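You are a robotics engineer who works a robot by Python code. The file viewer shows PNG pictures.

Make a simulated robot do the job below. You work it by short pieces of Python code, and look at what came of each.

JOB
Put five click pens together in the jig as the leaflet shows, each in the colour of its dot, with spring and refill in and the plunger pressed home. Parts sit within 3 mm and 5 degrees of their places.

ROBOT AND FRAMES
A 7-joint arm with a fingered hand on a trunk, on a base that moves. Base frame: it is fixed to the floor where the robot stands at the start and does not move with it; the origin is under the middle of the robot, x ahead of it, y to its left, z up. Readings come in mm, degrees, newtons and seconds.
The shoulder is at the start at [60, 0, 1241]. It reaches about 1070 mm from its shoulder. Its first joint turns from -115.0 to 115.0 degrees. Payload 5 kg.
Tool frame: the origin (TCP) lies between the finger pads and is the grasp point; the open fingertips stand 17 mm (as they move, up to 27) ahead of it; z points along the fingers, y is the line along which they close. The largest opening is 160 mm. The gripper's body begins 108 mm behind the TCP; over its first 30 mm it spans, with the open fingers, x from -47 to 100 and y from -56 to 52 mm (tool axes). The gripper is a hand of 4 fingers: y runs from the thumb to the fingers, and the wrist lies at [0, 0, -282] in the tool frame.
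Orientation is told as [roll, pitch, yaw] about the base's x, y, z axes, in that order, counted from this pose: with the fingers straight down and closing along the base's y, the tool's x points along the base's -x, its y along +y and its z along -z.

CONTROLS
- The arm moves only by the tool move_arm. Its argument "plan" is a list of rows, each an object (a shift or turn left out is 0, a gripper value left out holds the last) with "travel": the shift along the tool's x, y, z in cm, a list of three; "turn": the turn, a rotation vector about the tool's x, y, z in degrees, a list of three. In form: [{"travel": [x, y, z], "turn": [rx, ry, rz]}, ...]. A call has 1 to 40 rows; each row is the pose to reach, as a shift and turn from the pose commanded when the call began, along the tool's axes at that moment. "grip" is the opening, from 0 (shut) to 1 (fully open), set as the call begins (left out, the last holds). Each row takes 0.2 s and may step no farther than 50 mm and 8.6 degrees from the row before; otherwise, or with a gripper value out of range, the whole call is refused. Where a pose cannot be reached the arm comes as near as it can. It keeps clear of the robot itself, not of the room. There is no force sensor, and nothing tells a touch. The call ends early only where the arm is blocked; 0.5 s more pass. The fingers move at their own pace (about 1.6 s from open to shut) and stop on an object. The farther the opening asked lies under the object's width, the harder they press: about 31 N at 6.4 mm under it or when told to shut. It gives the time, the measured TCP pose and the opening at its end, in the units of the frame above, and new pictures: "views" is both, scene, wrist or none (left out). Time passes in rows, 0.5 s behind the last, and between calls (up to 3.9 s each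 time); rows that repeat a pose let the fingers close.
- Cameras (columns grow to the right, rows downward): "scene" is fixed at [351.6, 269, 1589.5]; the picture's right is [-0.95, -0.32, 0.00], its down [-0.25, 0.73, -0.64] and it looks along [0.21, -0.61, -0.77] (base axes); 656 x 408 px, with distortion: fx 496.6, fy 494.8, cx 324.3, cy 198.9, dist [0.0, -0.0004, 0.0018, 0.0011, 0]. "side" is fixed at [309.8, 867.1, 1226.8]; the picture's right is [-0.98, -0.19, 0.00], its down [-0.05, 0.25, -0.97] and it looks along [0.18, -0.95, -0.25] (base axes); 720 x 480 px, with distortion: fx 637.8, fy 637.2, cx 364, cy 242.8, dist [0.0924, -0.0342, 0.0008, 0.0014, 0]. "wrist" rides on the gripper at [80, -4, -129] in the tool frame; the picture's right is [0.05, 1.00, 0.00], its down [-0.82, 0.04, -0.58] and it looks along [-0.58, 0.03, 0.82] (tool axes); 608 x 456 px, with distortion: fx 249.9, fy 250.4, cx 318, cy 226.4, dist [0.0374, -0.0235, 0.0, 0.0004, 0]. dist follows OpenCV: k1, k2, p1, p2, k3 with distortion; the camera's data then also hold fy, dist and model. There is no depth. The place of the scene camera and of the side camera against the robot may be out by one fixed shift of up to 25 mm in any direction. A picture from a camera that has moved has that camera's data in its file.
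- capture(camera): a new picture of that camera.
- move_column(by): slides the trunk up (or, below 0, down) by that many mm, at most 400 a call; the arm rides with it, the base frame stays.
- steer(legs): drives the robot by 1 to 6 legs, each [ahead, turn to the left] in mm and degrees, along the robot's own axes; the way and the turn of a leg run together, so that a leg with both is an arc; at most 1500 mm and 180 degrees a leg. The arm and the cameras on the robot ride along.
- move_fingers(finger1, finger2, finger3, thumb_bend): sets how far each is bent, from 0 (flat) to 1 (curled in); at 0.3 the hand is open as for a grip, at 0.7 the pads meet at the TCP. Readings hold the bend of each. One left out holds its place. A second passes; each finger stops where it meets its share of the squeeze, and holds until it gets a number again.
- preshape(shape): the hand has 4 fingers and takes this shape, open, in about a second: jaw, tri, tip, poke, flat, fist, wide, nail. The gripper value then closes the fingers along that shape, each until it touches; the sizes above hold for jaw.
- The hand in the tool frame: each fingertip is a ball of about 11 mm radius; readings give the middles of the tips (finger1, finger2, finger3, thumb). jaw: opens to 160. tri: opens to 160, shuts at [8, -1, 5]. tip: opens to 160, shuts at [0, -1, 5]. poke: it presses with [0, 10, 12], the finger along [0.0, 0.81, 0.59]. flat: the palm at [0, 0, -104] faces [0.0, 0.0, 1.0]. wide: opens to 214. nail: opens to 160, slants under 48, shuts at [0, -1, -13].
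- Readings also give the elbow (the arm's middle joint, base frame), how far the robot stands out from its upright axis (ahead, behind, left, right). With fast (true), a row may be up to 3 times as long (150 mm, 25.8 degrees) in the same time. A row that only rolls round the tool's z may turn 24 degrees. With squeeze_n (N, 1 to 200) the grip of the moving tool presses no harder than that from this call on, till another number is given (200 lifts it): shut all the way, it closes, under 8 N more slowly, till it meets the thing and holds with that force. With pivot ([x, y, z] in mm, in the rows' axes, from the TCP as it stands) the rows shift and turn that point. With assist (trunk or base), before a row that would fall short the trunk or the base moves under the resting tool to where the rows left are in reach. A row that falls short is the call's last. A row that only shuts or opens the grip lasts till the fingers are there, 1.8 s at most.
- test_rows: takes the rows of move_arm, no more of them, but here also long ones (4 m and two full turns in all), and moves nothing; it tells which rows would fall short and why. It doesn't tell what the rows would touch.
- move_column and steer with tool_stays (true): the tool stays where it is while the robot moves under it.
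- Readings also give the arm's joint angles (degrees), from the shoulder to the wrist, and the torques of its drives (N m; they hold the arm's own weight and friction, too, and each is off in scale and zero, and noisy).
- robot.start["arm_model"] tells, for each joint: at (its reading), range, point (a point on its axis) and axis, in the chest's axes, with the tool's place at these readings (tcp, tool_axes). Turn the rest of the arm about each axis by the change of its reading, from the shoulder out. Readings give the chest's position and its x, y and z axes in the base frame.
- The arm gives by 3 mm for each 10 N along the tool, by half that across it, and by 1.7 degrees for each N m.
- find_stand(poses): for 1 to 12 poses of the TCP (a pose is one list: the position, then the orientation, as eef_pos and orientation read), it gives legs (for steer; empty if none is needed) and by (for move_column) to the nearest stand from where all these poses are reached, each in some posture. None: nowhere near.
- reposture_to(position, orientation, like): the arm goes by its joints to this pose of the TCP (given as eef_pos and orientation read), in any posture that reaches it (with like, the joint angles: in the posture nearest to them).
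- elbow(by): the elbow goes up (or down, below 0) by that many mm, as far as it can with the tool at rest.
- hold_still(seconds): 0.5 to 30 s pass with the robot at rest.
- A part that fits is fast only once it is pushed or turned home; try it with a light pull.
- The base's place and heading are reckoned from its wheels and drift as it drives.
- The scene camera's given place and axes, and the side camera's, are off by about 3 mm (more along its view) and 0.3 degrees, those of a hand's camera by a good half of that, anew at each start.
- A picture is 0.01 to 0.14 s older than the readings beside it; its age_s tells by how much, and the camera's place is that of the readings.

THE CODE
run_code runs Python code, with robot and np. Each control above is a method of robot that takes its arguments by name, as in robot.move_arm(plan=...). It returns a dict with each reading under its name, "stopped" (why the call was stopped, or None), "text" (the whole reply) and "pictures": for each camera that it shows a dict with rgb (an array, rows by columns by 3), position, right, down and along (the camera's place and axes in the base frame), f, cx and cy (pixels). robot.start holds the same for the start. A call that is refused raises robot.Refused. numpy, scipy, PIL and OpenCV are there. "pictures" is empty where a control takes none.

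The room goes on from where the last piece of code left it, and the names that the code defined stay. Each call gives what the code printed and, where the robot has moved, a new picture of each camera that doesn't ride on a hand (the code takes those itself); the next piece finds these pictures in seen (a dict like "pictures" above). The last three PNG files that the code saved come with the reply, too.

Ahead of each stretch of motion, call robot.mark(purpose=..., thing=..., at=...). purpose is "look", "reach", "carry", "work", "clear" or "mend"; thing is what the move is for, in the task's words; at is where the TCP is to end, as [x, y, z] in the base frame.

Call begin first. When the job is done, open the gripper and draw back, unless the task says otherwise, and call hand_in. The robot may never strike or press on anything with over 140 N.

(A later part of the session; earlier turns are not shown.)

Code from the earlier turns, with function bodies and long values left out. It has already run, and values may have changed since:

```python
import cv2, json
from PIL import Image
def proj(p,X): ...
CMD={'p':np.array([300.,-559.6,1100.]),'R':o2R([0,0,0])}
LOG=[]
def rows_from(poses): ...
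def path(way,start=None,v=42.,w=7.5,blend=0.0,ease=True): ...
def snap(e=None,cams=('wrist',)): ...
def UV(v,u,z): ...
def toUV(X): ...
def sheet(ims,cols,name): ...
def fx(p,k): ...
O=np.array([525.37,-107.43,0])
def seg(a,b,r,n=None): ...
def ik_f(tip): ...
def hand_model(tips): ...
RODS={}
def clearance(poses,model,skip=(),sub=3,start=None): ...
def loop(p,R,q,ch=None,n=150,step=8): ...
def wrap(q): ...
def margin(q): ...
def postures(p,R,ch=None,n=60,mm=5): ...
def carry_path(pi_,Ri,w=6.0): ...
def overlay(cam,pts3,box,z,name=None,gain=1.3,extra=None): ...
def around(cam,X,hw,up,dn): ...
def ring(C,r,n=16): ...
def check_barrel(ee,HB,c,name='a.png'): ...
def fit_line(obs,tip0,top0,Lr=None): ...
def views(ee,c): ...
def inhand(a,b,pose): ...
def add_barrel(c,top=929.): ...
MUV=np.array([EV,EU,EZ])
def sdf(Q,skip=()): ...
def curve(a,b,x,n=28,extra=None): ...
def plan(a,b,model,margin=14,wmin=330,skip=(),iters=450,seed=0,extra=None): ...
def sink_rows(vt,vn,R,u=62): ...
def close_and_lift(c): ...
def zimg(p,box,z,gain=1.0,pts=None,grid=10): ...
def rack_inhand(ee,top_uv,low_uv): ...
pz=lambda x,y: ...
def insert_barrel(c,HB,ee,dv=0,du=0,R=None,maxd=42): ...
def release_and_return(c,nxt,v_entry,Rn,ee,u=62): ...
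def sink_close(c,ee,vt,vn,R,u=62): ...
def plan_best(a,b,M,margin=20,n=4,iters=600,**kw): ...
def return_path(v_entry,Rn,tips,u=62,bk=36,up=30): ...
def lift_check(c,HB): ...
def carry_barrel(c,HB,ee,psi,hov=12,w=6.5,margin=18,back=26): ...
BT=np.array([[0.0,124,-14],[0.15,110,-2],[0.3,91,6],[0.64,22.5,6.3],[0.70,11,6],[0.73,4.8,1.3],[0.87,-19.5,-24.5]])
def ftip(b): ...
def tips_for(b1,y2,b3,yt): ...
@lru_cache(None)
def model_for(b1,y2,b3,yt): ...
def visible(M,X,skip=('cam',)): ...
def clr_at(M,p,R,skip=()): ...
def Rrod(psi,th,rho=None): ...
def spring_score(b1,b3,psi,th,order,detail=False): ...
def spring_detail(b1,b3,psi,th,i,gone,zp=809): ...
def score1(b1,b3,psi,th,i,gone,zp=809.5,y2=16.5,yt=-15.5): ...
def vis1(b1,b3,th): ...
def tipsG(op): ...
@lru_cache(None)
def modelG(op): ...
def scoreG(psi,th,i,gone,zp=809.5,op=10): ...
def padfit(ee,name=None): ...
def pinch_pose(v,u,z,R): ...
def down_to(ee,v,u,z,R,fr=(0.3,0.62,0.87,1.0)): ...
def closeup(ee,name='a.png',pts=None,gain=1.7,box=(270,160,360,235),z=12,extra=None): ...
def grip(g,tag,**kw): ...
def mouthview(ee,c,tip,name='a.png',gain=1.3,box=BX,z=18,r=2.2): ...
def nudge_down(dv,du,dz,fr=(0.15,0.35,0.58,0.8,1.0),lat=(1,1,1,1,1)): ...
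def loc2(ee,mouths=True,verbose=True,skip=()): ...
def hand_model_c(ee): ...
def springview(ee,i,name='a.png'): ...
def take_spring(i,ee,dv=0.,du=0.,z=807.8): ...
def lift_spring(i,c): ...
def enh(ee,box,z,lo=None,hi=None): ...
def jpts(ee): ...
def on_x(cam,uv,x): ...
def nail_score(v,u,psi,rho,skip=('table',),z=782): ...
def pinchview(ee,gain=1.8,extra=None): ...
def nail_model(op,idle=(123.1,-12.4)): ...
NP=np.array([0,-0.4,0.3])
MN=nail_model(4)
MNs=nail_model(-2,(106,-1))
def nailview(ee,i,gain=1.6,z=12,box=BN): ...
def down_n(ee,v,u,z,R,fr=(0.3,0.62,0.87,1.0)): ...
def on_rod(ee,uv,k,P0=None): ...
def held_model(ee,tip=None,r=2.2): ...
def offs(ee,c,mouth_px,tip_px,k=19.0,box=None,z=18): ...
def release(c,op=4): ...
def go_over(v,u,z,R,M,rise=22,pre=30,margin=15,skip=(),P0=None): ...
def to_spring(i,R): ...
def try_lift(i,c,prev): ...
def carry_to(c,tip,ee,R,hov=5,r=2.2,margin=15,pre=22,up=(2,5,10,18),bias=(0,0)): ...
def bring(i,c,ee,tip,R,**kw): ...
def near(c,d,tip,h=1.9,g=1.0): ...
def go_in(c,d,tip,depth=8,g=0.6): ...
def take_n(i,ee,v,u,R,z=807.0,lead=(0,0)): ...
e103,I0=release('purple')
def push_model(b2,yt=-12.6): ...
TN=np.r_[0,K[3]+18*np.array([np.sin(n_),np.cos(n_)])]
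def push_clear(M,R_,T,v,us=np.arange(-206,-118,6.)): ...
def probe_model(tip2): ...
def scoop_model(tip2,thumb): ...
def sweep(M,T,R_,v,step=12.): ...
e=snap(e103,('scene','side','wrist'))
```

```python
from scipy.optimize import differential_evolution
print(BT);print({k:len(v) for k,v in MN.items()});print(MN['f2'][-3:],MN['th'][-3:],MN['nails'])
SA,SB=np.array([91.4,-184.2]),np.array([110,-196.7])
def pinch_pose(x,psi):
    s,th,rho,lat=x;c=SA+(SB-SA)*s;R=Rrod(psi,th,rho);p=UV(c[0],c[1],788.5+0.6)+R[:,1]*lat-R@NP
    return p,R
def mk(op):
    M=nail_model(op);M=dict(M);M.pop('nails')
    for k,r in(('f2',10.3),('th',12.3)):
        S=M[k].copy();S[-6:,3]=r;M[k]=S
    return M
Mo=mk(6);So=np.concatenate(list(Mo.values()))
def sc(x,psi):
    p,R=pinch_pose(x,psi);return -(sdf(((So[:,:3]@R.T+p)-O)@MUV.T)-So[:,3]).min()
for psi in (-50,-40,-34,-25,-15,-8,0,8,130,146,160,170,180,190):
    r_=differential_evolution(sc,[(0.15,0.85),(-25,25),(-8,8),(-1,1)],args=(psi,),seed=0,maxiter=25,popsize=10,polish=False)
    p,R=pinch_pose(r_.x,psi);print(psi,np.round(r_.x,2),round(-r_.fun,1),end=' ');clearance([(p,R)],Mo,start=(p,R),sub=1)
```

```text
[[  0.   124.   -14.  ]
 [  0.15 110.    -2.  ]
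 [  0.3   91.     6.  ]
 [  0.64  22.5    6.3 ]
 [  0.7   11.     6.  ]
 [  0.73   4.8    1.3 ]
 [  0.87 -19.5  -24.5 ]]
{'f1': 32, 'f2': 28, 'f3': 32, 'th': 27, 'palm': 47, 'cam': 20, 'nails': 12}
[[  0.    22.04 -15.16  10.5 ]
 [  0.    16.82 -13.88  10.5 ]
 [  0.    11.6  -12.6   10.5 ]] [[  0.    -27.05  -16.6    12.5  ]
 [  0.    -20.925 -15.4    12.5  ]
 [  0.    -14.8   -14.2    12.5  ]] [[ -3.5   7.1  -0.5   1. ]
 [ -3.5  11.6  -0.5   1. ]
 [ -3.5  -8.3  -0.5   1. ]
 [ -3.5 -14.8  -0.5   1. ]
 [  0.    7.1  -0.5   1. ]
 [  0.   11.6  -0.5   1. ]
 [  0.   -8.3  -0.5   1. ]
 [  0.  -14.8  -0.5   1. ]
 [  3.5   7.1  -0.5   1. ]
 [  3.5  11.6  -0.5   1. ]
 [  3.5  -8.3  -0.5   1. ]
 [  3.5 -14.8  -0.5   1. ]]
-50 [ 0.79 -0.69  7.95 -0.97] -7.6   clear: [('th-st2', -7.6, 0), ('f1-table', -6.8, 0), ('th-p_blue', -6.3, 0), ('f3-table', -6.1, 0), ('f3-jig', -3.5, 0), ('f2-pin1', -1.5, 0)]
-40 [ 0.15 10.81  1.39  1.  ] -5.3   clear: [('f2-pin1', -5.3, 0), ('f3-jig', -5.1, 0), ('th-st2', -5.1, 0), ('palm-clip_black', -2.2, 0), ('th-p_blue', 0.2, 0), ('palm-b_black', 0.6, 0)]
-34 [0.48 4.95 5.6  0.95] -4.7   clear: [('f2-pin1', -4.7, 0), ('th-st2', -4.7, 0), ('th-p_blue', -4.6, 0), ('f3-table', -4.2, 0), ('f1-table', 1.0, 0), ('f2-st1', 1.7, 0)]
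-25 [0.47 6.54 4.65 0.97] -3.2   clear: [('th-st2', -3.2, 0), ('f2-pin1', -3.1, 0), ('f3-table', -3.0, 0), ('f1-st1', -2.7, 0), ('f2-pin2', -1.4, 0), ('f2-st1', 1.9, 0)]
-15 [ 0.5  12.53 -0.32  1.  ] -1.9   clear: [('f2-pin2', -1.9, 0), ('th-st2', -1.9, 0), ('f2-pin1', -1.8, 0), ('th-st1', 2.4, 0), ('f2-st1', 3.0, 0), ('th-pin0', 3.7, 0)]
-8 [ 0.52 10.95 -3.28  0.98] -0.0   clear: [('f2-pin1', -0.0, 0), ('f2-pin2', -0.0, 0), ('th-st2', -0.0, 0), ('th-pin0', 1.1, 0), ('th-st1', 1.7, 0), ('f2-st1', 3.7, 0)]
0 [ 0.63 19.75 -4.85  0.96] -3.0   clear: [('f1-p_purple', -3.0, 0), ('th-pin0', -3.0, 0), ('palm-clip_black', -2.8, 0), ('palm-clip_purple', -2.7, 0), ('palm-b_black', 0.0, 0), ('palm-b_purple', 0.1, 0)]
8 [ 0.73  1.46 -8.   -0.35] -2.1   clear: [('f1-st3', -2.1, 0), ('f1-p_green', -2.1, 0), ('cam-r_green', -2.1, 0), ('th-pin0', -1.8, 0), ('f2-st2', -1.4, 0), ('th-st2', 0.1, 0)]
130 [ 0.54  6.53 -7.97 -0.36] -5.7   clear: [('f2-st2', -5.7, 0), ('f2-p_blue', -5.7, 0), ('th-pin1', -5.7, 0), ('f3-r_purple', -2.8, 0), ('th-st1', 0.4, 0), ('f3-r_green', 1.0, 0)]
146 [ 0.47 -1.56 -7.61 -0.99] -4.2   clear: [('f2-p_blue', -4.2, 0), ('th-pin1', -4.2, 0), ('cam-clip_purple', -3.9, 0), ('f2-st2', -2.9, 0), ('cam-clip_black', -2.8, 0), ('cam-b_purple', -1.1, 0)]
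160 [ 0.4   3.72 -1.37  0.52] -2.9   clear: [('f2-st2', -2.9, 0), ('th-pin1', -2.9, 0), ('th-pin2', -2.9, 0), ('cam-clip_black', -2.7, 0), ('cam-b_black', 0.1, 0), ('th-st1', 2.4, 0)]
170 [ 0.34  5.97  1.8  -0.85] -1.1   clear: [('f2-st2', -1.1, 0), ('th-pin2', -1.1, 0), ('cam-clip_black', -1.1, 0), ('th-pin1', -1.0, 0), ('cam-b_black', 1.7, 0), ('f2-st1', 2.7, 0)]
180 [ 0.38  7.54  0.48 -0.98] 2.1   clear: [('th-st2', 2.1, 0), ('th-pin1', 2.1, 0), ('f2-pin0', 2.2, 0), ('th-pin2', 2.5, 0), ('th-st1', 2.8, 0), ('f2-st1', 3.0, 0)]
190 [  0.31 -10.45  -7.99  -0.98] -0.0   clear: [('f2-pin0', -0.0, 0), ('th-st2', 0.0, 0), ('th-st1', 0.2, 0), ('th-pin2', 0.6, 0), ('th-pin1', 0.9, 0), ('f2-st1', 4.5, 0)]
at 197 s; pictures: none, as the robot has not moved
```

```python
def mk2(op,idle):
    M=dict(nail_model(op,idle));M.pop('nails')
    for k,r in(('f2',10.5),('th',12.5)):
        S=M[k].copy();S[-6:,3]=r;M[k]=S
    return M
Mo=mk2(6,(123.1,-12.4));Ms=mk2(-2,(106,-1))
def split(M):
    return np.concatenate([M['f2'],M['th']]),np.concatenate([v for k,v in M.items() if k not in('f2','th')])
(Ao,Bo),(As,Bs)=split(Mo),split(Ms)
def D_(S,p,R,skip=()):return (sdf(((S[:,:3]@R.T+p)-O)@MUV.T,skip)-S[:,3]).min()
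def sc2(x):
    p,R=pinch_pose(x[:4],x[4])
    a=min(D_(Ao,p,R,('st1',)),D_(As,p,R,('st1',)));b=min(D_(Bo,p,R),D_(Bs,p,R,('table',)));c=D_(Bs,p,R)
    return -min(a,b-3,c+2)
for lo,hi in((165,195),(-20,5)):
  for seed in (0,1):
    r_=differential_evolution(sc2,[(0.2,0.8),(-20,20),(-9,8),(-1,1),(lo,hi)],seed=seed,maxiter=50,popsize=12,polish=False)
    p,R=pinch_pose(r_.x[:4],r_.x[4]);print(np.round(r_.x,2),round(-r_.fun,1),np.round(toUV(p),1));clearance([(p,R)],Mo,start=(p,R),sub=1);clearance([(p,R)],Ms,start=(p,R),sub=1)
print(e103['joint angles'],[j['range'] for j in robot.start['arm_model']['joints']] if 'joints' in robot.start['arm_model'] else robot.start['arm_model'])
```

```text
[  0.53 -13.97  -5.25  -0.19 186.48] -0.4 [ 101.1 -190.6  789.4]
  clear: [('f2-pin0', -0.4, 0), ('th-st2', 0.5, 0), ('th-st1', 0.7, 0), ('th-pin2', 0.7, 0), ('cam-clip_black', 2.8, 0), ('th-pin1', 3.0, 0)]
  clear: [('th-st2', -0.4, 0), ('th-pin2', -0.4, 0), ('f2-pin0', -0.3, 0), ('th-pin1', 0.0, 0), ('f1-table', 0.1, 0), ('th-st1', 1.1, 0)]
[  0.53 -13.91  -5.23  -0.21 186.45] -0.4 [ 101.1 -190.6  789.4]
  clear: [('f2-pin0', -0.3, 0), ('th-st2', 0.5, 0), ('th-st1', 0.7, 0), ('th-pin2', 0.7, 0), ('cam-clip_black', 2.6, 0), ('th-pin1', 3.0, 0)]
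  clear: [('th-pin2', -0.4, 0), ('f2-pin0', -0.3, 0), ('th-st2', -0.3, 0), ('th-pin1', 0.0, 0), ('f1-table', 0.1, 0), ('th-st1', 1.1, 0)]
[ 0.56 12.98 -8.98  0.98 -5.4 ] -1.3 [ 101.6 -192.5  789.6]
  clear: [('th-st2', -0.6, 0), ('th-pin0', -0.3, 0), ('th-st1', -0.1, 0), ('f2-pin1', 0.2, 0), ('palm-clip_purple', 1.8, 0), ('f2-pin2', 3.9, 0)]
  clear: [('f2-pin1', -1.3, 0), ('th-st2', -1.3, 0), ('th-st1', -0.3, 0), ('th-pin0', -0.1, 0), ('f1-p_purple', 1.7, 0), ('palm-clip_purple', 1.8, 0)]
[ 0.56 12.8  -8.89  0.88 -5.42] -1.4 [ 101.5 -192.4  789.6]
  clear: [('th-st2', -0.6, 0), ('th-pin0', -0.3, 0), ('th-st1', -0.1, 0), ('f2-pin1', 0.1, 0), ('palm-clip_purple', 2.2, 0), ('f2-pin2', 3.9, 0)]
  clear: [('f2-pin1', -1.4, 0), ('th-st2', -1.3, 0), ('th-st1', -0.2, 0), ('th-pin0', -0.2, 0), ('f1-st2', 1.7, 0), ('f1-p_purple', 1.7, 0)]
[18.5, 36.8, -12.1, 109.9, 2.5, 40.1, 66.5] {'at': [35.14, 42.62, -48.14, 86.13, 11.18, 78.39, 158.46], 'range': [[-112.0, 112.0], [-18.0, 155.0], [-147.0, 147.0], [2.0, 147.0], [-164.0, 164.0], [-164.0, 164.0], [-172.0, 172.0]], 'point': [[60.0, 0.1, -99.9], [60.0, 0.2, 0.1], [124.2, -45.1, 85.5], [273.1, -185.9, 266.9], [296.3, -314.1, 246.7], [299.1, -558.9, 139.5], [299.0, -558.9, 69.5]], 'axis': [[0.0, -0.0001, -1.0], [0.5756, 0.8177, -0.0001], [0.5537, -0.3897, 0.7359], [0.8323, 0.2302, -0.5043], [0.0103, -0.916, -0.4011], [0.8053, -0.3178, -0.5006], [-0.0005, 0.0, -1.0]], 'slides': [False, False, False, False, False, False, False], 'tcp': [298.9, -558.9, -142.3], 'tool_axes': [[-1.0, -0.0002, 0.0005], [-0.0002, 1.0, 0.0], [-0.0005, 0.0, -1.0]]}
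at 197 s; pictures: none, as the robot has not moved
```

```python
for e in LOG[-42:]:
    print(e['tag'].ljust(12),e['time'],e['gripper_width'],e['fingertips'],list(e['bend'].values()) if isinstance(e['bend'],dict) else e['bend'])
print(LOG[-1].keys())
```

```text
tip          128.6 160.0 [[30.1, 112.9, -6.0], [-0.6, 89.2, 7.7], [-30.3, 120.5, -12.2], [0.9, -88.6, 5.6]] [0.12, 0.31, 0.05, 0.31]
hov_s0       133.1 11.5 [[29.9, 124.6, -15.0], [0.1, 14.5, 5.9], [-29.7, 124.9, -14.7], [0.1, -18.2, 3.9]] [0.02, 0.68, 0.02, 0.67]
down_s0      134.2 11.5 [[29.9, 124.6, -15.0], [0.1, 14.5, 5.9], [-29.7, 124.9, -14.7], [0.1, -18.2, 3.9]] [0.02, 0.68, 0.01, 0.67]
close_s0     135.3 1.7 [[30.4, 116.9, -8.7], [-0.4, 9.8, 5.3], [-30.1, 117.0, -8.9], [0.1, -15.1, 4.4]] [0.09, 0.7, 0.09, 0.69]
lift_s0      137.2 1.0 [[30.8, 106.6, -1.0], [-0.4, 9.8, 5.3], [-30.6, 104.9, -0.1], [0.1, -15.1, 4.4]] [0.17, 0.7, 0.19, 0.69]
hov_red      139.5 1.0 [[30.8, 106.6, -1.0], [-0.4, 9.8, 5.3], [-30.6, 104.9, -0.1], [0.1, -15.1, 4.4]] [0.17, 0.7, 0.19, 0.69]
in_red       140.8 1.0 [[30.8, 106.6, -1.0], [-0.4, 9.8, 5.3], [-30.6, 104.9, -0.1], [0.1, -15.1, 4.4]] [0.17, 0.7, 0.19, 0.69]
rel_red      142.1 10.1 [[30.6, 119.2, -9.4], [-0.2, 15.3, 5.9], [-30.5, 119.2, -10.4], [0.0, -18.1, 4.1]] [0.05, 0.68, 0.05, 0.68]
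hov_s1       144.8 10.2 [[30.1, 124.7, -14.5], [-0.2, 15.3, 5.9], [-30.0, 124.8, -14.9], [0.0, -18.1, 4.1]] [0.01, 0.68, 0.01, 0.68]
down_s1      145.8 10.2 [[30.1, 124.7, -14.5], [-0.2, 15.3, 5.9], [-30.0, 124.8, -14.9], [0.0, -18.1, 4.1]] [0.01, 0.68, 0.01, 0.68]
close_s1     146.9 1.5 [[29.6, 117.3, -7.7], [0.1, 10.7, 5.8], [-29.9, 116.5, -7.6], [0.1, -12.3, 3.8]] [0.09, 0.7, 0.09, 0.7]
lift_s1      148.8 0.0 [[30.5, 105.8, -1.2], [0.2, 6.7, 5.2], [-29.3, 105.9, -1.5], [-0.2, -9.0, 3.3]] [0.18, 0.71, 0.19, 0.7]
hov_s2       150.4 9.9 [[29.6, 123.5, -15.0], [0.3, 15.7, 5.4], [-29.8, 122.9, -14.2], [0.4, -18.0, 3.8]] [0.02, 0.68, 0.01, 0.68]
down_s2      151.5 9.9 [[29.6, 123.5, -15.0], [0.3, 15.7, 5.4], [-29.8, 122.9, -14.2], [0.4, -18.0, 3.8]] [0.02, 0.68, 0.01, 0.68]
close_s2     152.4 1.4 [[29.7, 121.9, -11.2], [0.5, 11.4, 6.3], [-29.9, 121.6, -12.2], [0.2, -12.9, 3.8]] [0.04, 0.7, 0.03, 0.7]
shift_s2     153.1 1.4 [[29.9, 115.9, -6.6], [0.5, 11.4, 6.3], [-30.1, 115.5, -8.1], [0.2, -12.9, 3.8]] [0.08, 0.7, 0.09, 0.7]
try_s2       154.1 1.3 [[30.0, 115.6, -6.7], [0.5, 11.4, 6.3], [-30.1, 115.5, -8.1], [0.2, -12.9, 3.8]] [0.09, 0.7, 0.1, 0.7]
lower_s2     154.8 1.4 [[30.0, 115.6, -6.7], [0.5, 11.4, 6.3], [-30.1, 115.5, -8.1], [0.2, -12.9, 3.8]] [0.09, 0.7, 0.1, 0.7]
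rise         157.3 9.3 [[30.5, 123.8, -15.0], [-0.6, 14.7, 6.0], [-30.6, 125.4, -15.1], [0.3, -17.6, 5.6]] [0.02, 0.68, 0.01, 0.68]
nail         158.2 160.1 [[30.5, 123.8, -15.0], [0.4, 89.9, 7.0], [-30.6, 125.4, -15.1], [0.2, -89.1, 6.2]] [0.02, 0.3, 0.01, 0.31]
hov_s2n      161.3 86.1 [[30.5, 123.8, -15.0], [0.2, 49.2, 5.8], [-30.6, 125.4, -15.1], [0.2, -60.1, 3.8]] [0.02, 0.51, 0.01, 0.46]
down_s2n     165.2 4.1 [[29.6, 124.2, -14.1], [-0.3, 12.7, -12.2], [-30.6, 125.4, -15.1], [-0.6, -15.3, -13.9]] [0.01, 0.73, 0.02, 0.85]
close_s2n    165.9 0.1 [[30.2, 121.1, -12.2], [-0.1, 9.8, -10.5], [-29.9, 122.2, -12.7], [0.5, -12.4, -14.6]] [0.03, 0.75, 0.04, 0.84]
try_s2n      167.2 0.1 [[29.7, 109.4, -2.5], [-0.1, 9.8, -10.5], [-30.2, 105.2, -1.5], [0.5, -12.4, -14.6]] [0.14, 0.75, 0.18, 0.85]
lift_s2n     169.1 0.1 [[30.8, 105.4, -0.8], [-0.1, 9.8, -10.5], [-30.2, 105.2, -1.5], [0.5, -12.4, -14.6]] [0.18, 0.75, 0.18, 0.85]
hov_green    171.5 0.1 [[30.8, 105.4, -0.8], [-0.1, 9.8, -10.5], [-30.2, 105.2, -1.5], [0.5, -12.4, -14.6]] [0.18, 0.75, 0.18, 0.85]
near_green   172.3 0.1 [[30.8, 105.4, -0.8], [-0.1, 9.8, -10.5], [-30.2, 105.2, -1.5], [0.5, -12.4, -14.6]] [0.18, 0.75, 0.18, 0.85]
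in_green     173.4 0.1 [[30.8, 105.4, -0.8], [-0.1, 9.8, -10.5], [-30.2, 105.2, -1.5], [0.5, -12.4, -14.6]] [0.18, 0.75, 0.18, 0.85]
rel_green    174.5 3.6 [[29.8, 123.3, -12.2], [-0.1, 12.7, -11.0], [-30.3, 122.6, -12.6], [0.1, -13.4, -12.8]] [0.02, 0.73, 0.02, 0.85]
hov_s3       177.1 3.6 [[29.8, 124.9, -15.3], [-0.1, 12.7, -11.0], [-30.2, 121.3, -12.3], [0.1, -13.4, -12.8]] [0.01, 0.73, 0.03, 0.85]
down_s3      178.2 3.6 [[29.8, 124.9, -15.3], [-0.1, 12.7, -11.0], [-30.2, 121.3, -12.3], [0.1, -13.4, -12.8]] [0.01, 0.73, 0.03, 0.85]
close_s3     178.9 0.0 [[30.1, 123.2, -13.4], [0.8, 9.1, -11.0], [-30.6, 119.7, -10.7], [-0.6, -11.0, -13.7]] [0.03, 0.75, 0.04, 0.84]
try_s3       180.3 0.0 [[29.7, 105.3, -1.2], [0.8, 9.1, -11.0], [-29.5, 110.4, -2.4], [-0.6, -11.0, -13.7]] [0.18, 0.75, 0.13, 0.85]
hov_blue     183.5 0.0 [[29.7, 105.3, -1.2], [0.8, 9.1, -11.0], [-29.5, 110.4, -2.4], [-0.6, -11.0, -13.7]] [0.19, 0.75, 0.13, 0.85]
in_blue      184.8 0.0 [[29.7, 105.3, -1.2], [0.8, 9.1, -11.0], [-29.5, 110.4, -2.4], [-0.6, -11.0, -13.7]] [0.19, 0.75, 0.13, 0.85]
rel_blue     185.9 3.4 [[29.6, 122.7, -12.5], [-0.1, 11.3, -12.0], [-30.0, 123.9, -14.0], [0.4, -14.1, -14.5]] [0.02, 0.74, 0.02, 0.86]
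hov_s4       188.6 3.5 [[29.9, 125.2, -14.5], [-0.1, 11.3, -12.0], [-29.5, 122.0, -12.9], [0.4, -14.1, -14.5]] [0.01, 0.74, 0.02, 0.86]
down_s4      189.7 3.5 [[29.9, 125.2, -14.5], [-0.1, 11.3, -12.0], [-29.5, 122.0, -12.9], [0.4, -14.1, -14.5]] [0.01, 0.74, 0.02, 0.86]
close_s4     190.4 0.1 [[29.9, 123.6, -12.7], [0.1, 9.3, -10.9], [-29.9, 120.8, -11.5], [0.1, -11.6, -13.7]] [0.03, 0.75, 0.04, 0.85]
hov_purple   194.0 0.1 [[29.7, 105.3, -0.5], [0.1, 9.3, -10.9], [-29.7, 105.1, -1.1], [0.1, -11.6, -13.7]] [0.19, 0.75, 0.18, 0.85]
in_purple    195.5 0.1 [[29.7, 105.3, -0.5], [0.1, 9.3, -10.9], [-29.7, 105.1, -1.1], [0.1, -11.6, -13.7]] [0.19, 0.75, 0.18, 0.85]
rel_purple   196.5 3.5 [[30.1, 124.3, -14.3], [0.0, 12.3, -10.9], [-30.1, 124.1, -14.5], [-0.4, -14.1, -14.0]] [0.02, 0.73, 0.03, 0.85]
dict_keys(['stopped', 'time', 'eef_pos', 'orientation', 'gripper_width', 'shape', 'bend', 'fingertips', 'joint angles', 'joint torques', 'elbow', "joints allow a turn about the tool's z of", 'trunk travel left (down, up)', 'robot x, y, heading', 'stands out', 'chest position', 'chest axes', 'pictures', 'tag', 'cmd', 'hm', 'pose', 'obs'])
at 197 s; pictures: none, as the robot has not moved
```

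```python
def mk3(f,t,idle,rf=10.6,rt=12.6):
    M=dict(hand_model([[30,*idle],[0,16,6],[-30,*idle],[0,-18,4]]));d=21.6-f[0];d2=t[0]+24.8
    ft=np.array([0,*f]);fd=np.array([0,46.7-d*0.9,-21+d*0.2]);fp=np.array([0,66.7-d*0.55,-56.5+d*0.2]);fm=np.array([0,35,-109.])
    tt=np.array([0,*t]);td=np.array([0,-48.3+d2*0.9,-21+d2*0.2]);tp=np.array([0,-69+d2*0.55,-56+d2*0.2]);tm=np.array([0,-37,-109.])
    M['f2']=np.array(seg(fm,fp,12.5)+seg(fp,fd,11.5)+seg(fd,ft,rf,12));M['th']=np.array(seg(tm,tp,15)+seg(tp,td,13.5)+seg(td,tt,rt,12))
    return M
Mo=mk3((13.4,-11.3),(-15.1,-13.9),(124,-14));Ms=mk3((9.4,-10.9),(-11.6,-13.8),(117,-8))
(Ao,Bo),(As,Bs)=split(Mo),split(Ms)
def pp2(x):
    v,u,th,rho,psi=x;R=Rrod(psi,th,rho);return UV(v,u,788.5+0.8)-R@NP,R
def sc3(x):
    p,R=pp2(x)
    a=min(D_(Ao,p,R,('st1',)),D_(As,p,R,('st1',))+0.3);b=min(D_(Bo,p,R),D_(Bs,p,R,('table',)));c=D_(Bs,p,R);d=D_(Ao,p,R)
    return -min(a,b-2,c+3,d+2)
for lo,hi in((168,192),(-20,5)):
  for seed in (0,1):
    r_=differential_evolution(sc3,[(97,106),(-194,-188),(-20,20),(-9,8),(lo,hi)],seed=seed,maxiter=50,popsize=12,polish=False)
    p,R=pp2(r_.x);print(np.round(r_.x,2),round(-r_.fun,1));clearance([(p,R)],Mo,start=(p,R),sub=1);clearance([(p,R)],Ms,start=(p,R),sub=1)
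```

```text
[  98.49 -193.67    7.71    1.46  180.35] 1.7
  clear: [('f2-st1', 1.3, 0), ('th-st2', 1.7, 0), ('f2-pin0', 1.8, 0), ('th-pin2', 1.8, 0), ('th-st1', 2.6, 0), ('th-pin1', 3.7, 0)]
  clear: [('f3-table', -1.2, 0), ('f2-st1', 1.0, 0), ('th-pin1', 1.4, 0), ('th-pin2', 1.5, 0), ('th-st2', 1.7, 0), ('f2-pin0', 2.0, 0)]
[  98.48 -193.7     7.7     1.48  180.3 ] 1.7
  clear: [('f2-st1', 1.3, 0), ('f2-pin0', 1.8, 0), ('th-st2', 1.8, 0), ('th-pin2', 1.8, 0), ('th-st1', 2.6, 0), ('th-pin1', 3.7, 0)]
  clear: [('f3-table', -1.3, 0), ('f2-st1', 1.0, 0), ('th-pin1', 1.4, 0), ('th-pin2', 1.5, 0), ('th-st2', 1.8, 0), ('f2-pin0', 2.0, 0)]
[ 102.   -193.86   13.89   -4.19   -5.34] -0.1
  clear: [('th-pin0', -0.1, 0), ('th-st2', -0.0, 0), ('f2-pin2', 0.6, 0), ('th-st1', 0.9, 0), ('palm-clip_purple', 2.1, 0), ('f2-pin1', 2.3, 0)]
  clear: [('th-pin0', -0.1, 0), ('f2-pin1', 0.0, 0), ('th-st2', -0.0, 0), ('f2-pin2', 0.4, 0), ('th-st1', 1.1, 0), ('f2-st1', 1.7, 0)]
[ 102.16 -193.98   14.06   -4.14   -5.13] -0.0
  clear: [('th-st2', 0.0, 0), ('th-pin0', -0.0, 0), ('f2-pin2', 0.6, 0), ('th-st1', 0.9, 0), ('palm-clip_purple', 2.0, 0), ('f2-st1', 2.4, 0)]
  clear: [('th-pin0', -0.1, 0), ('th-st2', 0.0, 0), ('f2-pin1', 0.2, 0), ('f2-pin2', 0.4, 0), ('th-st1', 1.1, 0), ('f2-st1', 1.7, 0)]
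at 197 s; pictures: none, as the robot has not moved
```

```python
t,R=e103['pose'];cD=fx(e103['pictures']['side'],'D');cS=fx(e103['pictures']['scene'],'S')
def outline(cam,M,keys,box,z,gain=1.8):
    a=np.clip(cam['rgb']*gain,0,255).astype(np.uint8);im=Image.fromarray(a).crop(box);im=im.resize((im.width*z,im.height*z),Image.LANCZOS)
    mask=np.zeros((im.height,im.width),np.uint8)
    for k in keys:
        for s in M[k]:
            X=t+R@s[:3];q=proj(cam,X);dist=(X-cam['position'])@np.array(cam['along']);rr=s[3]/dist*cam['f']*z
            cv2.circle(mask,(int((q[0]-box[0]+.5)*z),int((q[1]-box[1]+.5)*z)),int(rr),255,-1)
    ed=cv2.Canny(mask,50,100);a=np.array(im);a[ed>0]=(255,255,0);return Image.fromarray(a)
i1=outline(cD,Mo,Mo.keys(),(305,115,435,255),7);i2=outline(cS,Mo,Mo.keys(),(270,85,400,225),7)
sheet([i1,i2],2,'a.png')
```

```text
at 197 s; pictures: a.png
```

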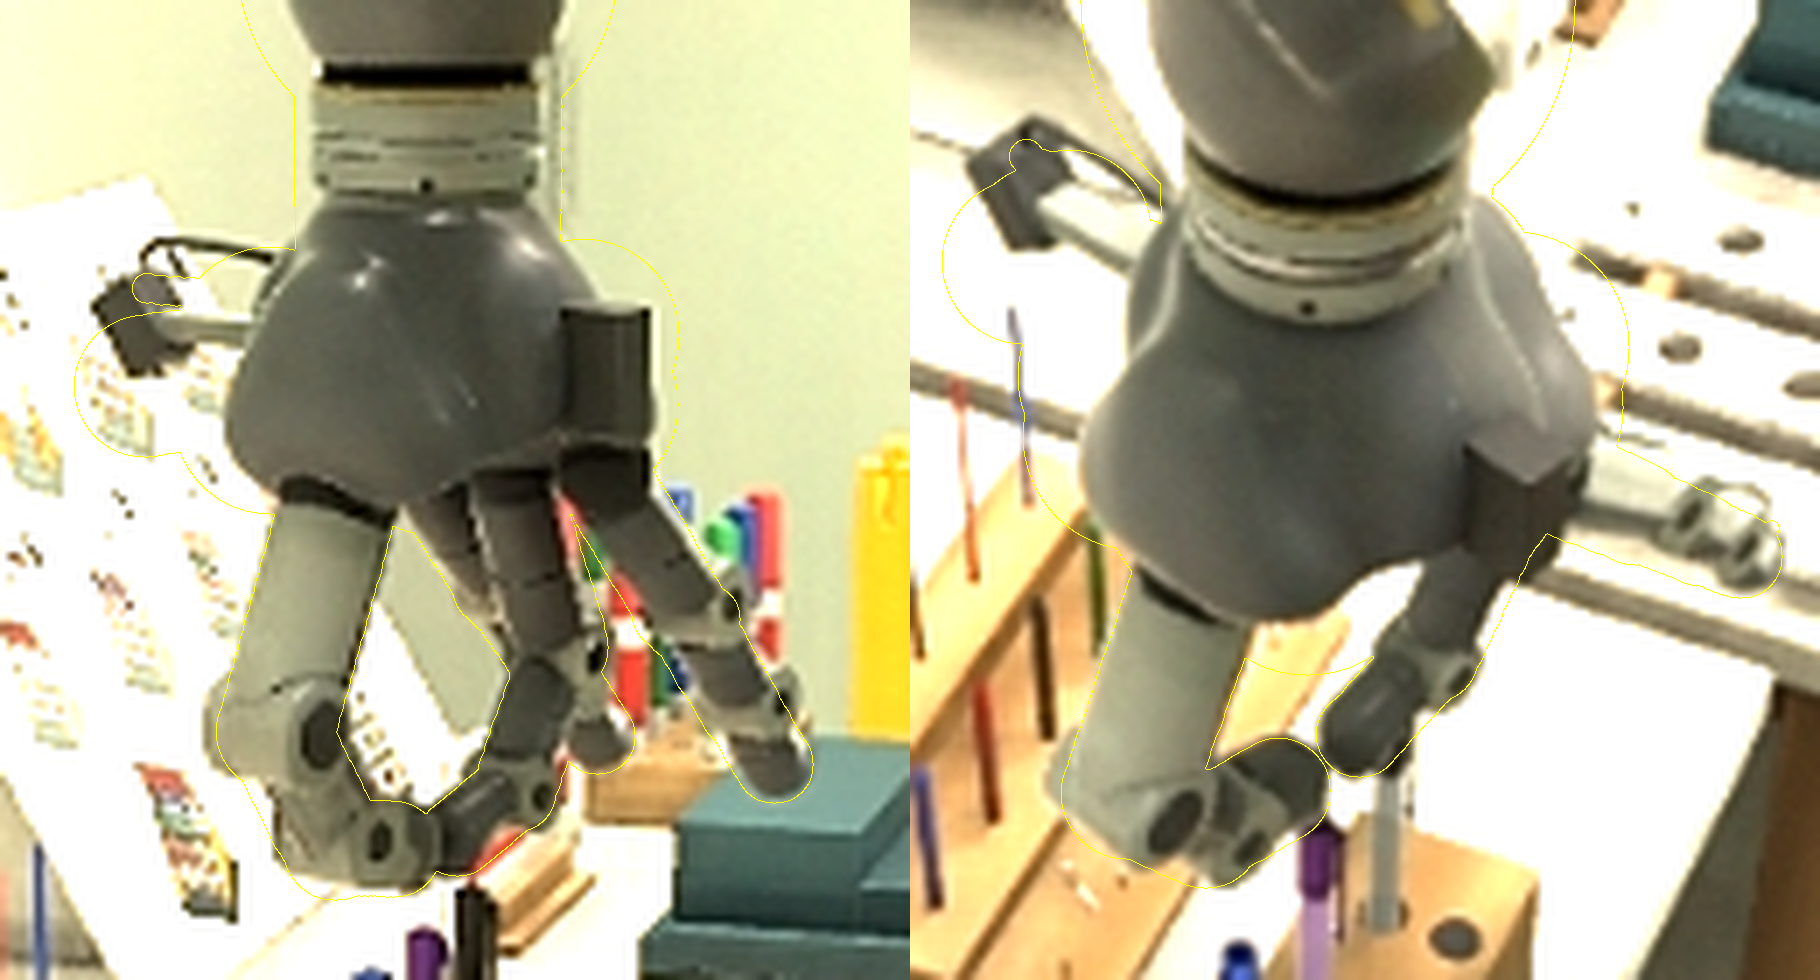

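```python
CAMS=np.array(seg([87,-7,-139],[87,-1,-139],16.5)+seg([48,-4,-143],[80,-4,-141],7)+seg([42,-4,-160],[88,-4,-162],5))
PALM=np.array([[x,y,z,22.] for x in(-27,0,27) for y in(-34,0,32) for z in(-128,-146)]+seg([-36,38,-118],[-36,38,-140],17)+seg([0,0,-167],[0,0,-230],34)+seg([0,0,-240],[0,0,-290],48))
def upd(M):
    M['cam']=CAMS;M['palm']=PALM;return M
for M in(Mo,Ms,MN,MNs):upd(M)
t,R=e103['pose']
i1=outline(cD,Mo,Mo.keys(),(305,115,435,255),7);i2=outline(cS,Mo,Mo.keys(),(270,85,400,225),7)
sheet([i1,i2],2,'a.png')
def mko(op):return upd(mk3((10.6+op/2,-11.2),(-12.3-op/2,-13.9),(124,-14)))
n_=np.array([-(SB-SA)[1],(SB-SA)[0]]);n_/=np.linalg.norm(n_)
def straddle(p,R,op,hw=4):
    g=(op+6.1)/2;out=[]
    for s in(1,-1):
        q=np.array([toUV(p+R@np.array([x,-0.4+s*g,0.3]))[:2] for x in(-hw,hw)]);out.append(np.abs((q-SA)@n_).min()-2.1 if np.prod((q-SA)@n_)>0 else -3)
        out.append(np.sign((q[0]-SA)@n_))
    return min(out[0],out[2]) if out[1]!=out[3] else -9
def sc4(x,op):
    p,R=pp2(x);Ao,Bo=MO_[op]
    a=D_(Ao,p,R,('st1',));b=D_(Bo,p,R);d=D_(Ao,p,R)
    return -min(a,b-2,d+1.5,straddle(p,R,op))
MO_={op:split(mko(op)) for op in(6,8,10,12)}
for op in MO_:
    r_=differential_evolution(sc4,[(97,106),(-194,-186),(-20,20),(-9,8),(168,192)],args=(op,),seed=0,maxiter=40,popsize=12,polish=False)
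    p,R=pp2(r_.x);print(op,np.round(r_.x,2),round(-r_.fun,1),'straddle %.1f'%straddle(p,R,op));clearance([(p,R)],mko(op),start=(p,R),sub=1);clearance([(p,R)],Ms,start=(p,R),sub=1)
```

```text
6 [  99.28 -189.49    7.2     1.67  176.74] 1.1 straddle 1.1
  clear: [('f2-st2', 1.1, 0), ('th-pin1', 1.1, 0), ('th-pin2', 1.1, 0), ('f2-st1', 1.2, 0), ('th-st2', 2.0, 0), ('th-st1', 2.7, 0)]
  clear: [('f3-table', -1.4, 0), ('th-pin1', -0.4, 0), ('f2-st1', 1.0, 0), ('f2-st2', 1.0, 0), ('th-pin2', 1.7, 0), ('th-st2', 1.8, 0)]
8 [  99.53 -189.66    5.96    2.26  177.99] 1.8 straddle 1.8
  clear: [('f2-st1', 1.0, 0), ('th-st2', 1.8, 0), ('f2-st2', 1.9, 0), ('th-pin1', 1.9, 0), ('th-pin2', 1.9, 0), ('f2-pin0', 2.4, 0)]
  clear: [('f3-table', -1.9, 0), ('th-pin1', -0.2, 0), ('f2-st1', 0.9, 0), ('th-st2', 1.6, 0), ('f2-st2', 1.7, 0), ('th-pin2', 2.4, 0)]
10 [  99.42 -188.97    5.63    2.25  178.23] 2.0 straddle 2.1
  clear: [('f2-st1', 1.0, 0), ('f2-pin0', 2.0, 0), ('th-st2', 2.0, 0), ('th-pin1', 2.0, 0), ('th-pin2', 2.0, 0), ('f2-st2', 2.3, 0)]
  clear: [('f3-table', -1.7, 0), ('th-pin1', -0.6, 0), ('f2-st1', 1.0, 0), ('th-st2', 1.8, 0), ('f2-st2', 2.1, 0), ('f2-pin0', 2.4, 0)]
12 [  99.48 -188.25    5.84    2.11  177.95] 2.0 straddle 2.3
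  clear: [('f2-st1', 1.0, 0), ('f2-pin0', 2.0, 0), ('th-st2', 2.0, 0), ('th-pin2', 2.0, 0), ('f2-st2', 2.1, 0), ('th-pin1', 2.2, 0)]
  clear: [('f3-table', -1.5, 0), ('th-pin1', -0.7, 0), ('f2-st1', 1.0, 0), ('th-st2', 1.7, 0), ('f2-st2', 1.8, 0), ('f2-pin0', 2.6, 0)]
at 197 s; pictures: a.png
```

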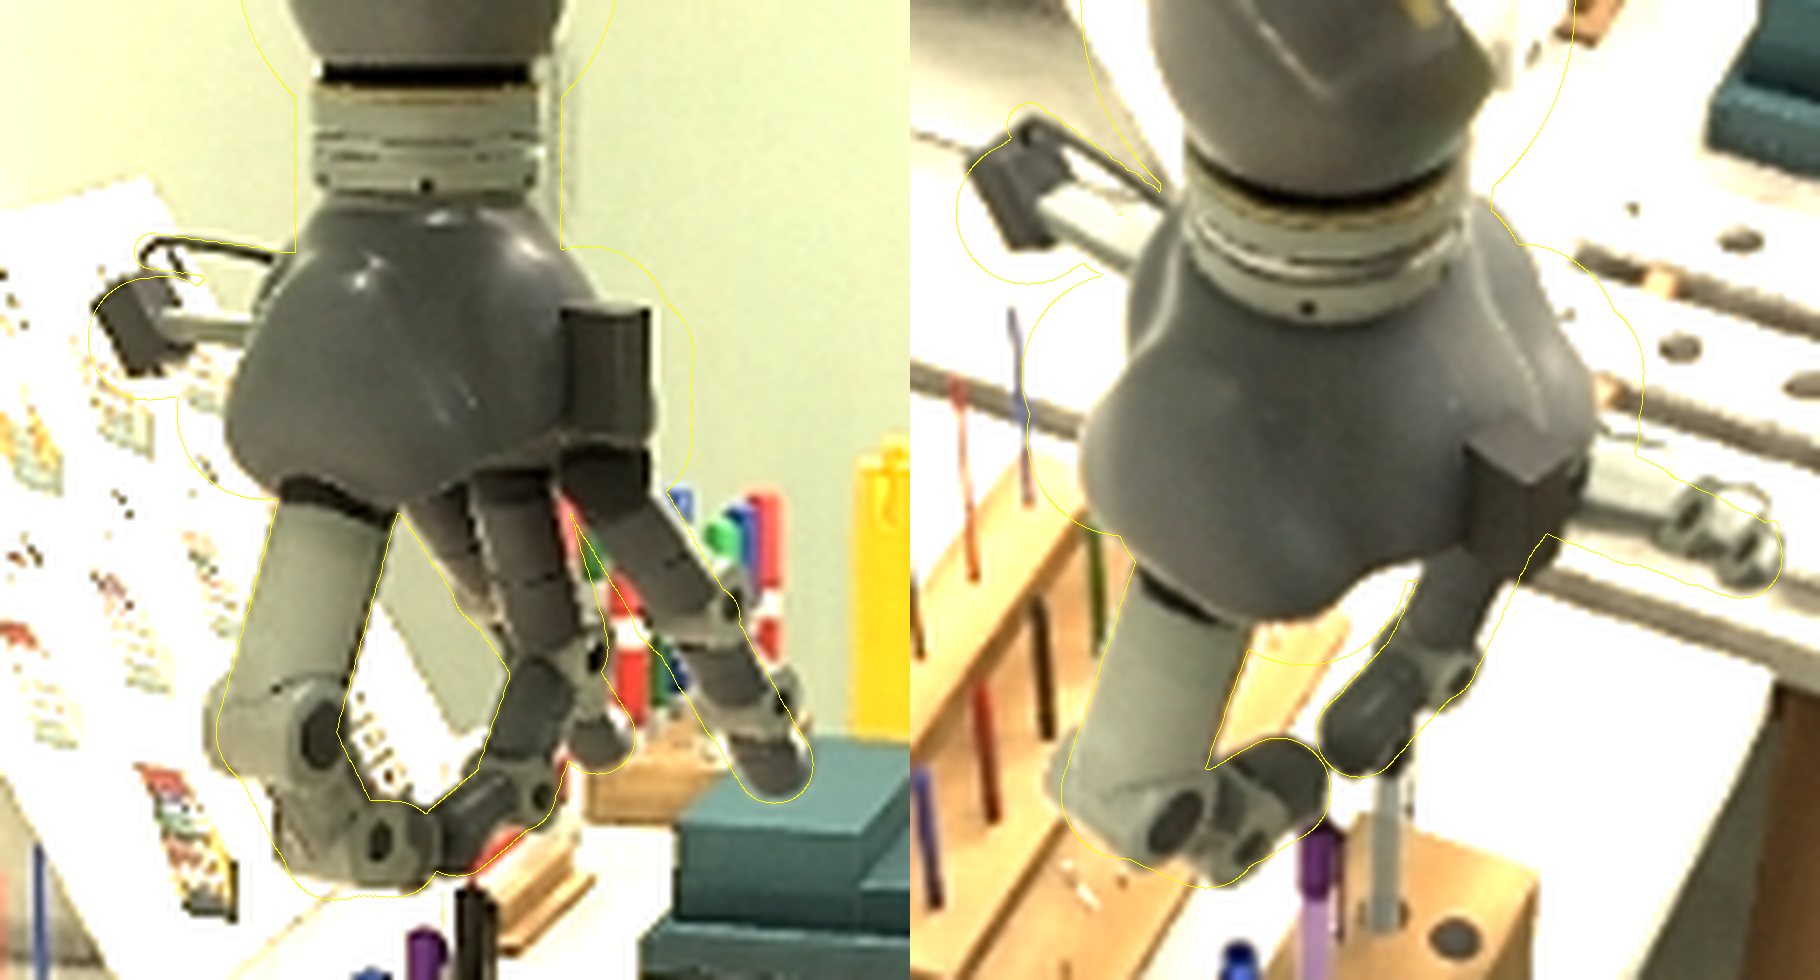

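```python
Mo10=mko(10);Rf=Rrod(178.2,5.7,0.5)
p,R=pp2([99.5,-189.3,5.7,0.5,178.2]);clearance([(p,R)],Mo10,start=(p+[0,0,70],R),sub=20);print(straddle(p,R,10))
p2,_=pp2([99.5,-192,5.7,0.5,178.2]);clearance([(p2,R)],Ms,start=(p2,R),sub=1)
ph=UV(99.5,-189.6,803)-Rf@NP
p0=CMD['p'];a=(p0+[0,0,20],CMD['R'])
way=plan_best(a,(ph+[0,0,75],Rf),Mo10,margin=16,n=3,iters=500,extra='long')
ps=path([(p0+[0,0,6],CMD['R'],10),(a[0],a[1],24)]+way+[(ph+[0,0,12],Rf,26),(ph,Rf,10)],v=40,w=14);print(len(ps));clearance(ps[2:],Mo10,start=ps[1]);rr=robot.test_rows(plan=rows_from(ps));print(rr['text'])
print([tuple(np.round(toUV(q[0]))) for q in ps])
```

```text
clear: [('th-pin2', 0.9, 0), ('f2-st1', 1.5, 0), ('th-st2', 1.8, 0), ('th-pin1', 2.4, 0), ('f2-st2', 2.5, 0), ('f2-pin0', 2.5, 0)]
2.3147658140639886
  clear: [('th-pin2', 0.6, 0), ('th-pin1', 0.7, 0), ('f2-st1', 1.3, 0), ('th-st2', 1.6, 0), ('f3-table', 1.8, 0), ('th-st1', 2.3, 0)]
  best len 143 clr 15.8 wrist 513
20
  clear: [('f2-st2', 8.3, 17), ('th-st2', 9.0, 17), ('th-pin1', 10.4, 17), ('f2-pin0', 11.1, 17), ('cam-clip_black', 12.2, 17), ('th-pin2', 12.3, 17)]
would fall short: row 18, 19, 20 (row 18: the arm would meet the robot's body; short by 4.0 mm and 0.0 degrees; another posture of the arm reaches the last pose; with assist the robot looks for a place from which the rows are in reach)
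fingertips at the last pose, as now bent (base frame): [[593.0, -178.0, 820.0], [608.0, -292.0, 815.0], [652.0, -186.0, 816.0], [605.0, -319.0, 818.0]]
[(np.float64(-0.0), np.float64(-138.0), np.float64(945.0)), (np.float64(0.0), np.float64(-138.0), np.float64(959.0)), (np.float64(3.0), np.float64(-140.0), np.float64(958.0)), (np.float64(6.0), np.float64(-141.0), np.float64(956.0)), (np.float64(11.0), np.float64(-143.0), np.float64(955.0)), (np.float64(16.0), np.float64(-145.0), np.float64(953.0)), (np.float64(23.0), np.float64(-148.0), np.float64(951.0)), (np.float64(30.0), np.float64(-150.0), np.float64(949.0)), (np.float64(38.0), np.float64(-154.0), np.float64(945.0)), (np.float64(46.0), np.float64(-157.0), np.float64(940.0)), (np.float64(55.0), np.float64(-161.0), np.float64(934.0)), (np.float64(64.0), np.float64(-166.0), np.float64(927.0)), (np.float64(73.0), np.float64(-171.0), np.float64(917.0)), (np.float64(82.0), np.float64(-177.0), np.float64(906.0)), (np.float64(92.0), np.float64(-183.0), np.float64(892.0)), (np.float64(100.0), np.float64(-189.0), np.float64(875.0)), (np.float64(100.0), np.float64(-189.0), np.float64(849.0)), (np.float64(100.0), np.float64(-189.0), np.float64(823.0)), (np.float64(100.0), np.float64(-189.0), np.float64(808.0)), (np.float64(100.0), np.float64(-189.0), np.float64(803.0))]
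at 197 s; pictures: scene, side
```

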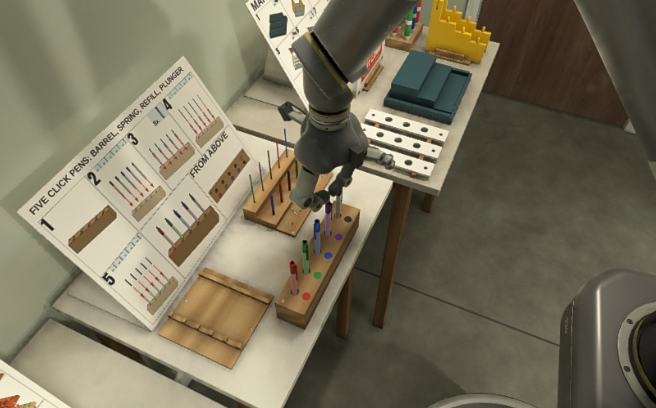

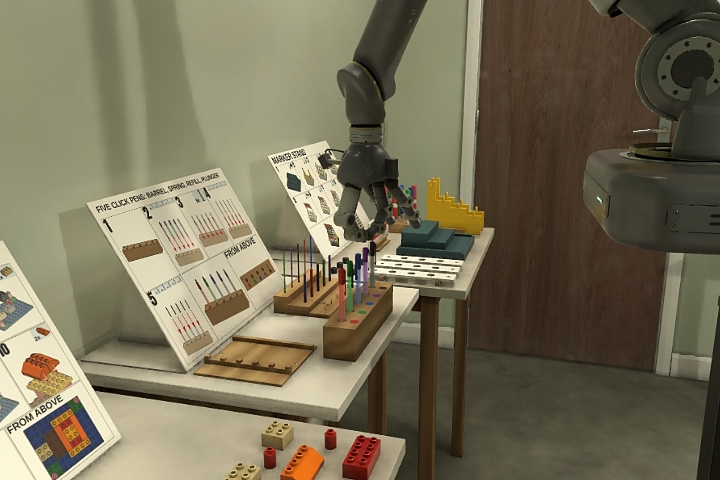

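```python
for e in LOG[-30:]:
    if e['tag'].startswith(('down','hov')):print(e['tag'],e['eef_pos'],e['joint angles'],e['elbow'],e['chest position'],e['trunk travel left (down, up)'])
print(e103['stands out'],e103['chest axes'])
for nm,R_,v,z in(('unflipped',Rrod(-5,-5.7,0),99.5,789),('unflipped0',Rrod(-5,0,0),99.5,789),('unflipped+',Rrod(-5,10,0),99.5,789)):
    pp=path([(p0+[0,0,20],CMD['R']),(UV(v,-189.6,900),R_),(UV(v,-189.6,z),R_)],v=45)
    print(nm,robot.test_rows(plan=rows_from(pp))['text'].split('\n')[0])
for th in(0,3,5.7):
    R_=Rrod(178.2,th,0.5);pp=path([(p0+[0,0,20],CMD['R']),(UV(50,-170,950),Rrod(80,0,0)),(UV(99.5,-189.6,900),R_),(UV(99.5,-189.6,789),R_,20)],v=45,w=14)
    print(th,len(pp),robot.test_rows(plan=rows_from(pp))['text'].split('\n')[0])
```

```text
hov_s2 [591.0, -346.5, 827.3] [20.2, 60.6, -15.3, 84.0, 3.7, 39.9, 71.7] [388.0, -133.8, 1392.7] [0.5, 0.8, 1236.3] [-845.0, 145.0]
down_s2 [588.8, -345.4, 812.0] [20.4, 62.1, -15.0, 83.8, 4.4, 38.4, 71.9] [393.8, -136.2, 1386.2] [0.5, 0.8, 1236.3] [-845.0, 145.0]
hov_s2n [590.9, -346.2, 819.8] [26.7, 61.9, -9.9, 80.2, 2.5, 45.6, 60.9] [376.8, -168.3, 1385.1] [0.3, 0.8, 1236.4] [-845.0, 145.0]
down_s2n [589.7, -347.2, 807.7] [26.5, 63.6, -10.2, 79.4, 3.0, 44.6, 61.8] [382.5, -167.5, 1372.4] [0.3, 0.6, 1236.4] [-845.0, 145.0]
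hov_green [522.0, -152.0, 953.4] [7.0, 33.0, -13.2, 114.7, 2.7, 39.2, 77.1] [302.2, -37.5, 1541.5] [-0.5, 0.3, 1236.8] [-845.0, 145.0]
hov_s3 [587.3, -382.9, 818.9] [29.3, 64.3, -10.8, 75.3, 1.6, 48.8, 58.3] [371.9, -183.3, 1372.5] [-0.2, 0.1, 1237.0] [-845.0, 145.0]
down_s3 [586.7, -379.5, 808.7] [29.2, 65.3, -10.6, 75.2, 2.3, 47.4, 58.7] [377.8, -185.8, 1364.5] [-0.2, 0.1, 1237.0] [-845.0, 145.0]
hov_blue [514.3, -197.3, 954.4] [13.1, 33.7, -12.5, 113.2, 2.3, 39.8, 71.2] [296.2, -62.6, 1539.4] [-0.2, 0.2, 1237.3] [-845.0, 145.0]
hov_s4 [584.1, -419.9, 819.1] [30.2, 66.1, -11.6, 71.6, -2.7, 49.3, 54.2] [375.5, -193.7, 1359.1] [-0.1, 0.1, 1236.5] [-845.0, 145.0]
down_s4 [583.0, -418.0, 807.2] [30.0, 67.1, -11.7, 71.6, -2.1, 47.5, 55.0] [379.6, -191.8, 1351.0] [-0.1, 0.0, 1236.5] [-845.0, 145.0]
hov_purple [509.1, -243.8, 952.6] [18.3, 35.5, -12.4, 109.9, 1.6, 41.6, 66.4] [302.9, -88.8, 1530.3] [-0.5, -0.7, 1237.5] [-845.0, 145.0]
[613.0, 302.0, 345.0, 387.0] [[1.0, 0.0, -0.0001], [0.0, 1.0, 0.0], [0.0001, 0.0, 1.0]]
unflipped every row is in reach
unflipped0 every row is in reach
unflipped+ every row is in reach
0 22 would fall short: row 21, 22 (row 21: the arm would meet the robot's body; short by 22.0 mm and 0.0 degrees; another posture of the arm reaches the last pose; with assist the robot looks for a place from which the rows are in reach)
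3 22 would fall short: row 20, 21, 22 (row 20: the arm would meet the robot's body; short by 9.0 mm and 0.0 degrees; another posture of the arm reaches the last pose; with assist the robot looks for a place from which the rows are in reach)
5.7 22 would fall short: row 20, 21, 22 (row 20: the arm would meet the robot's body; short by 20.0 mm and 0.0 degrees; another posture of the arm reaches the last pose; with assist the robot looks for a place from which the rows are in reach)
at 197 s; pictures: scene, side
```

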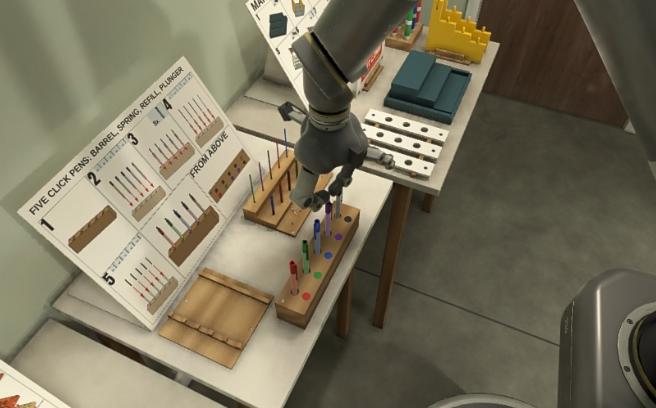

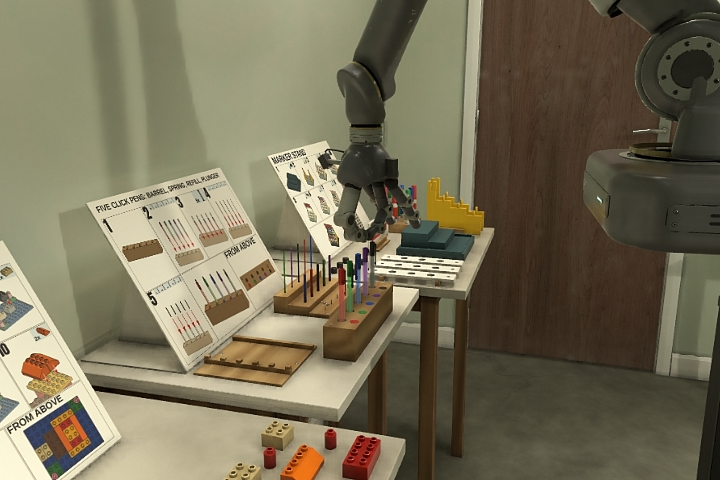

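```python
print(e103["joints allow a turn about the tool's z of"])
def tt_(pp):return robot.test_rows(plan=rows_from(pp))['text'].split('\n')[0][:230]
pe=UV(99.5,-189.6,789)
pp=path([(p0+[0,0,20],CMD['R']),(UV(70,-170,950),Rrod(-20,0,0))],v=45)
pp+=[(UV(70,-170,950),Rrod(s,0,0)) for s in np.linspace(-20,178,10)[1:]]
pp+=path([(UV(99.5,-189.6,900),Rf),(pe,Rf,30)],v=45,start=pp[-1]);print('pure',len(pp),tt_(pp))
for w in(8,5.5):
    pp=path([(p0+[0,0,20],CMD['R']),(UV(50,-170,950),Rrod(80,0,0)),(UV(99.5,-189.6,880),Rf)],v=45,w=w,ease=False)+[(pe,Rf)];print(w,len(pp),tt_(pp[-40:]))
pp=[(p0+[0,0,20],CMD['R']),(UV(50,-170,950),Rrod(80,0,0)),(UV(99.5,-189.6,880),Rf),(pe,Rf)];print('long',tt_(pp))
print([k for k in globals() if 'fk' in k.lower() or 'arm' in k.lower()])
r=robot.test_rows(plan=rows_from(pp));print({k:v for k,v in r.items() if k not in('pictures',)})
```

```text
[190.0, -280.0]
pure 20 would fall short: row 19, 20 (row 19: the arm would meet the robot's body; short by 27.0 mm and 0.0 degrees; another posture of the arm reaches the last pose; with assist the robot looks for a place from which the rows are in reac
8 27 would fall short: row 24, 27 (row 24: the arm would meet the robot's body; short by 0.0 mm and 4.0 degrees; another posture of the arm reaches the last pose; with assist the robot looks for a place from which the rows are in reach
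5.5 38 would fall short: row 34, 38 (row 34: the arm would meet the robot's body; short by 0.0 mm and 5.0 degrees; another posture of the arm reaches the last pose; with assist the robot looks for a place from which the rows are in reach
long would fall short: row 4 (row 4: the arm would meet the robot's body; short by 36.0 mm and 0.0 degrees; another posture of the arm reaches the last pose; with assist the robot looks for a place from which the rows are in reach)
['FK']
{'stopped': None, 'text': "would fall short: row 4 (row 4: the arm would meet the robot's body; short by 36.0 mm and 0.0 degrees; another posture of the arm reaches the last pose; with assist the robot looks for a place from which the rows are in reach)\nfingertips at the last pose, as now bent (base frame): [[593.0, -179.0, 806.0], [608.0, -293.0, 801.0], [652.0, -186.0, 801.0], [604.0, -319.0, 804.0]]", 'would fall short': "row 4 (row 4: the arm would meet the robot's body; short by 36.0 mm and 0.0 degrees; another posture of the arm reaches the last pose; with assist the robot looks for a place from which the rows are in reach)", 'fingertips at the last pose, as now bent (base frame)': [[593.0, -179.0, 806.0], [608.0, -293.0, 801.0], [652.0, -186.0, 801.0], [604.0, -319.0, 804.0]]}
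at 197 s; pictures: scene, side
```

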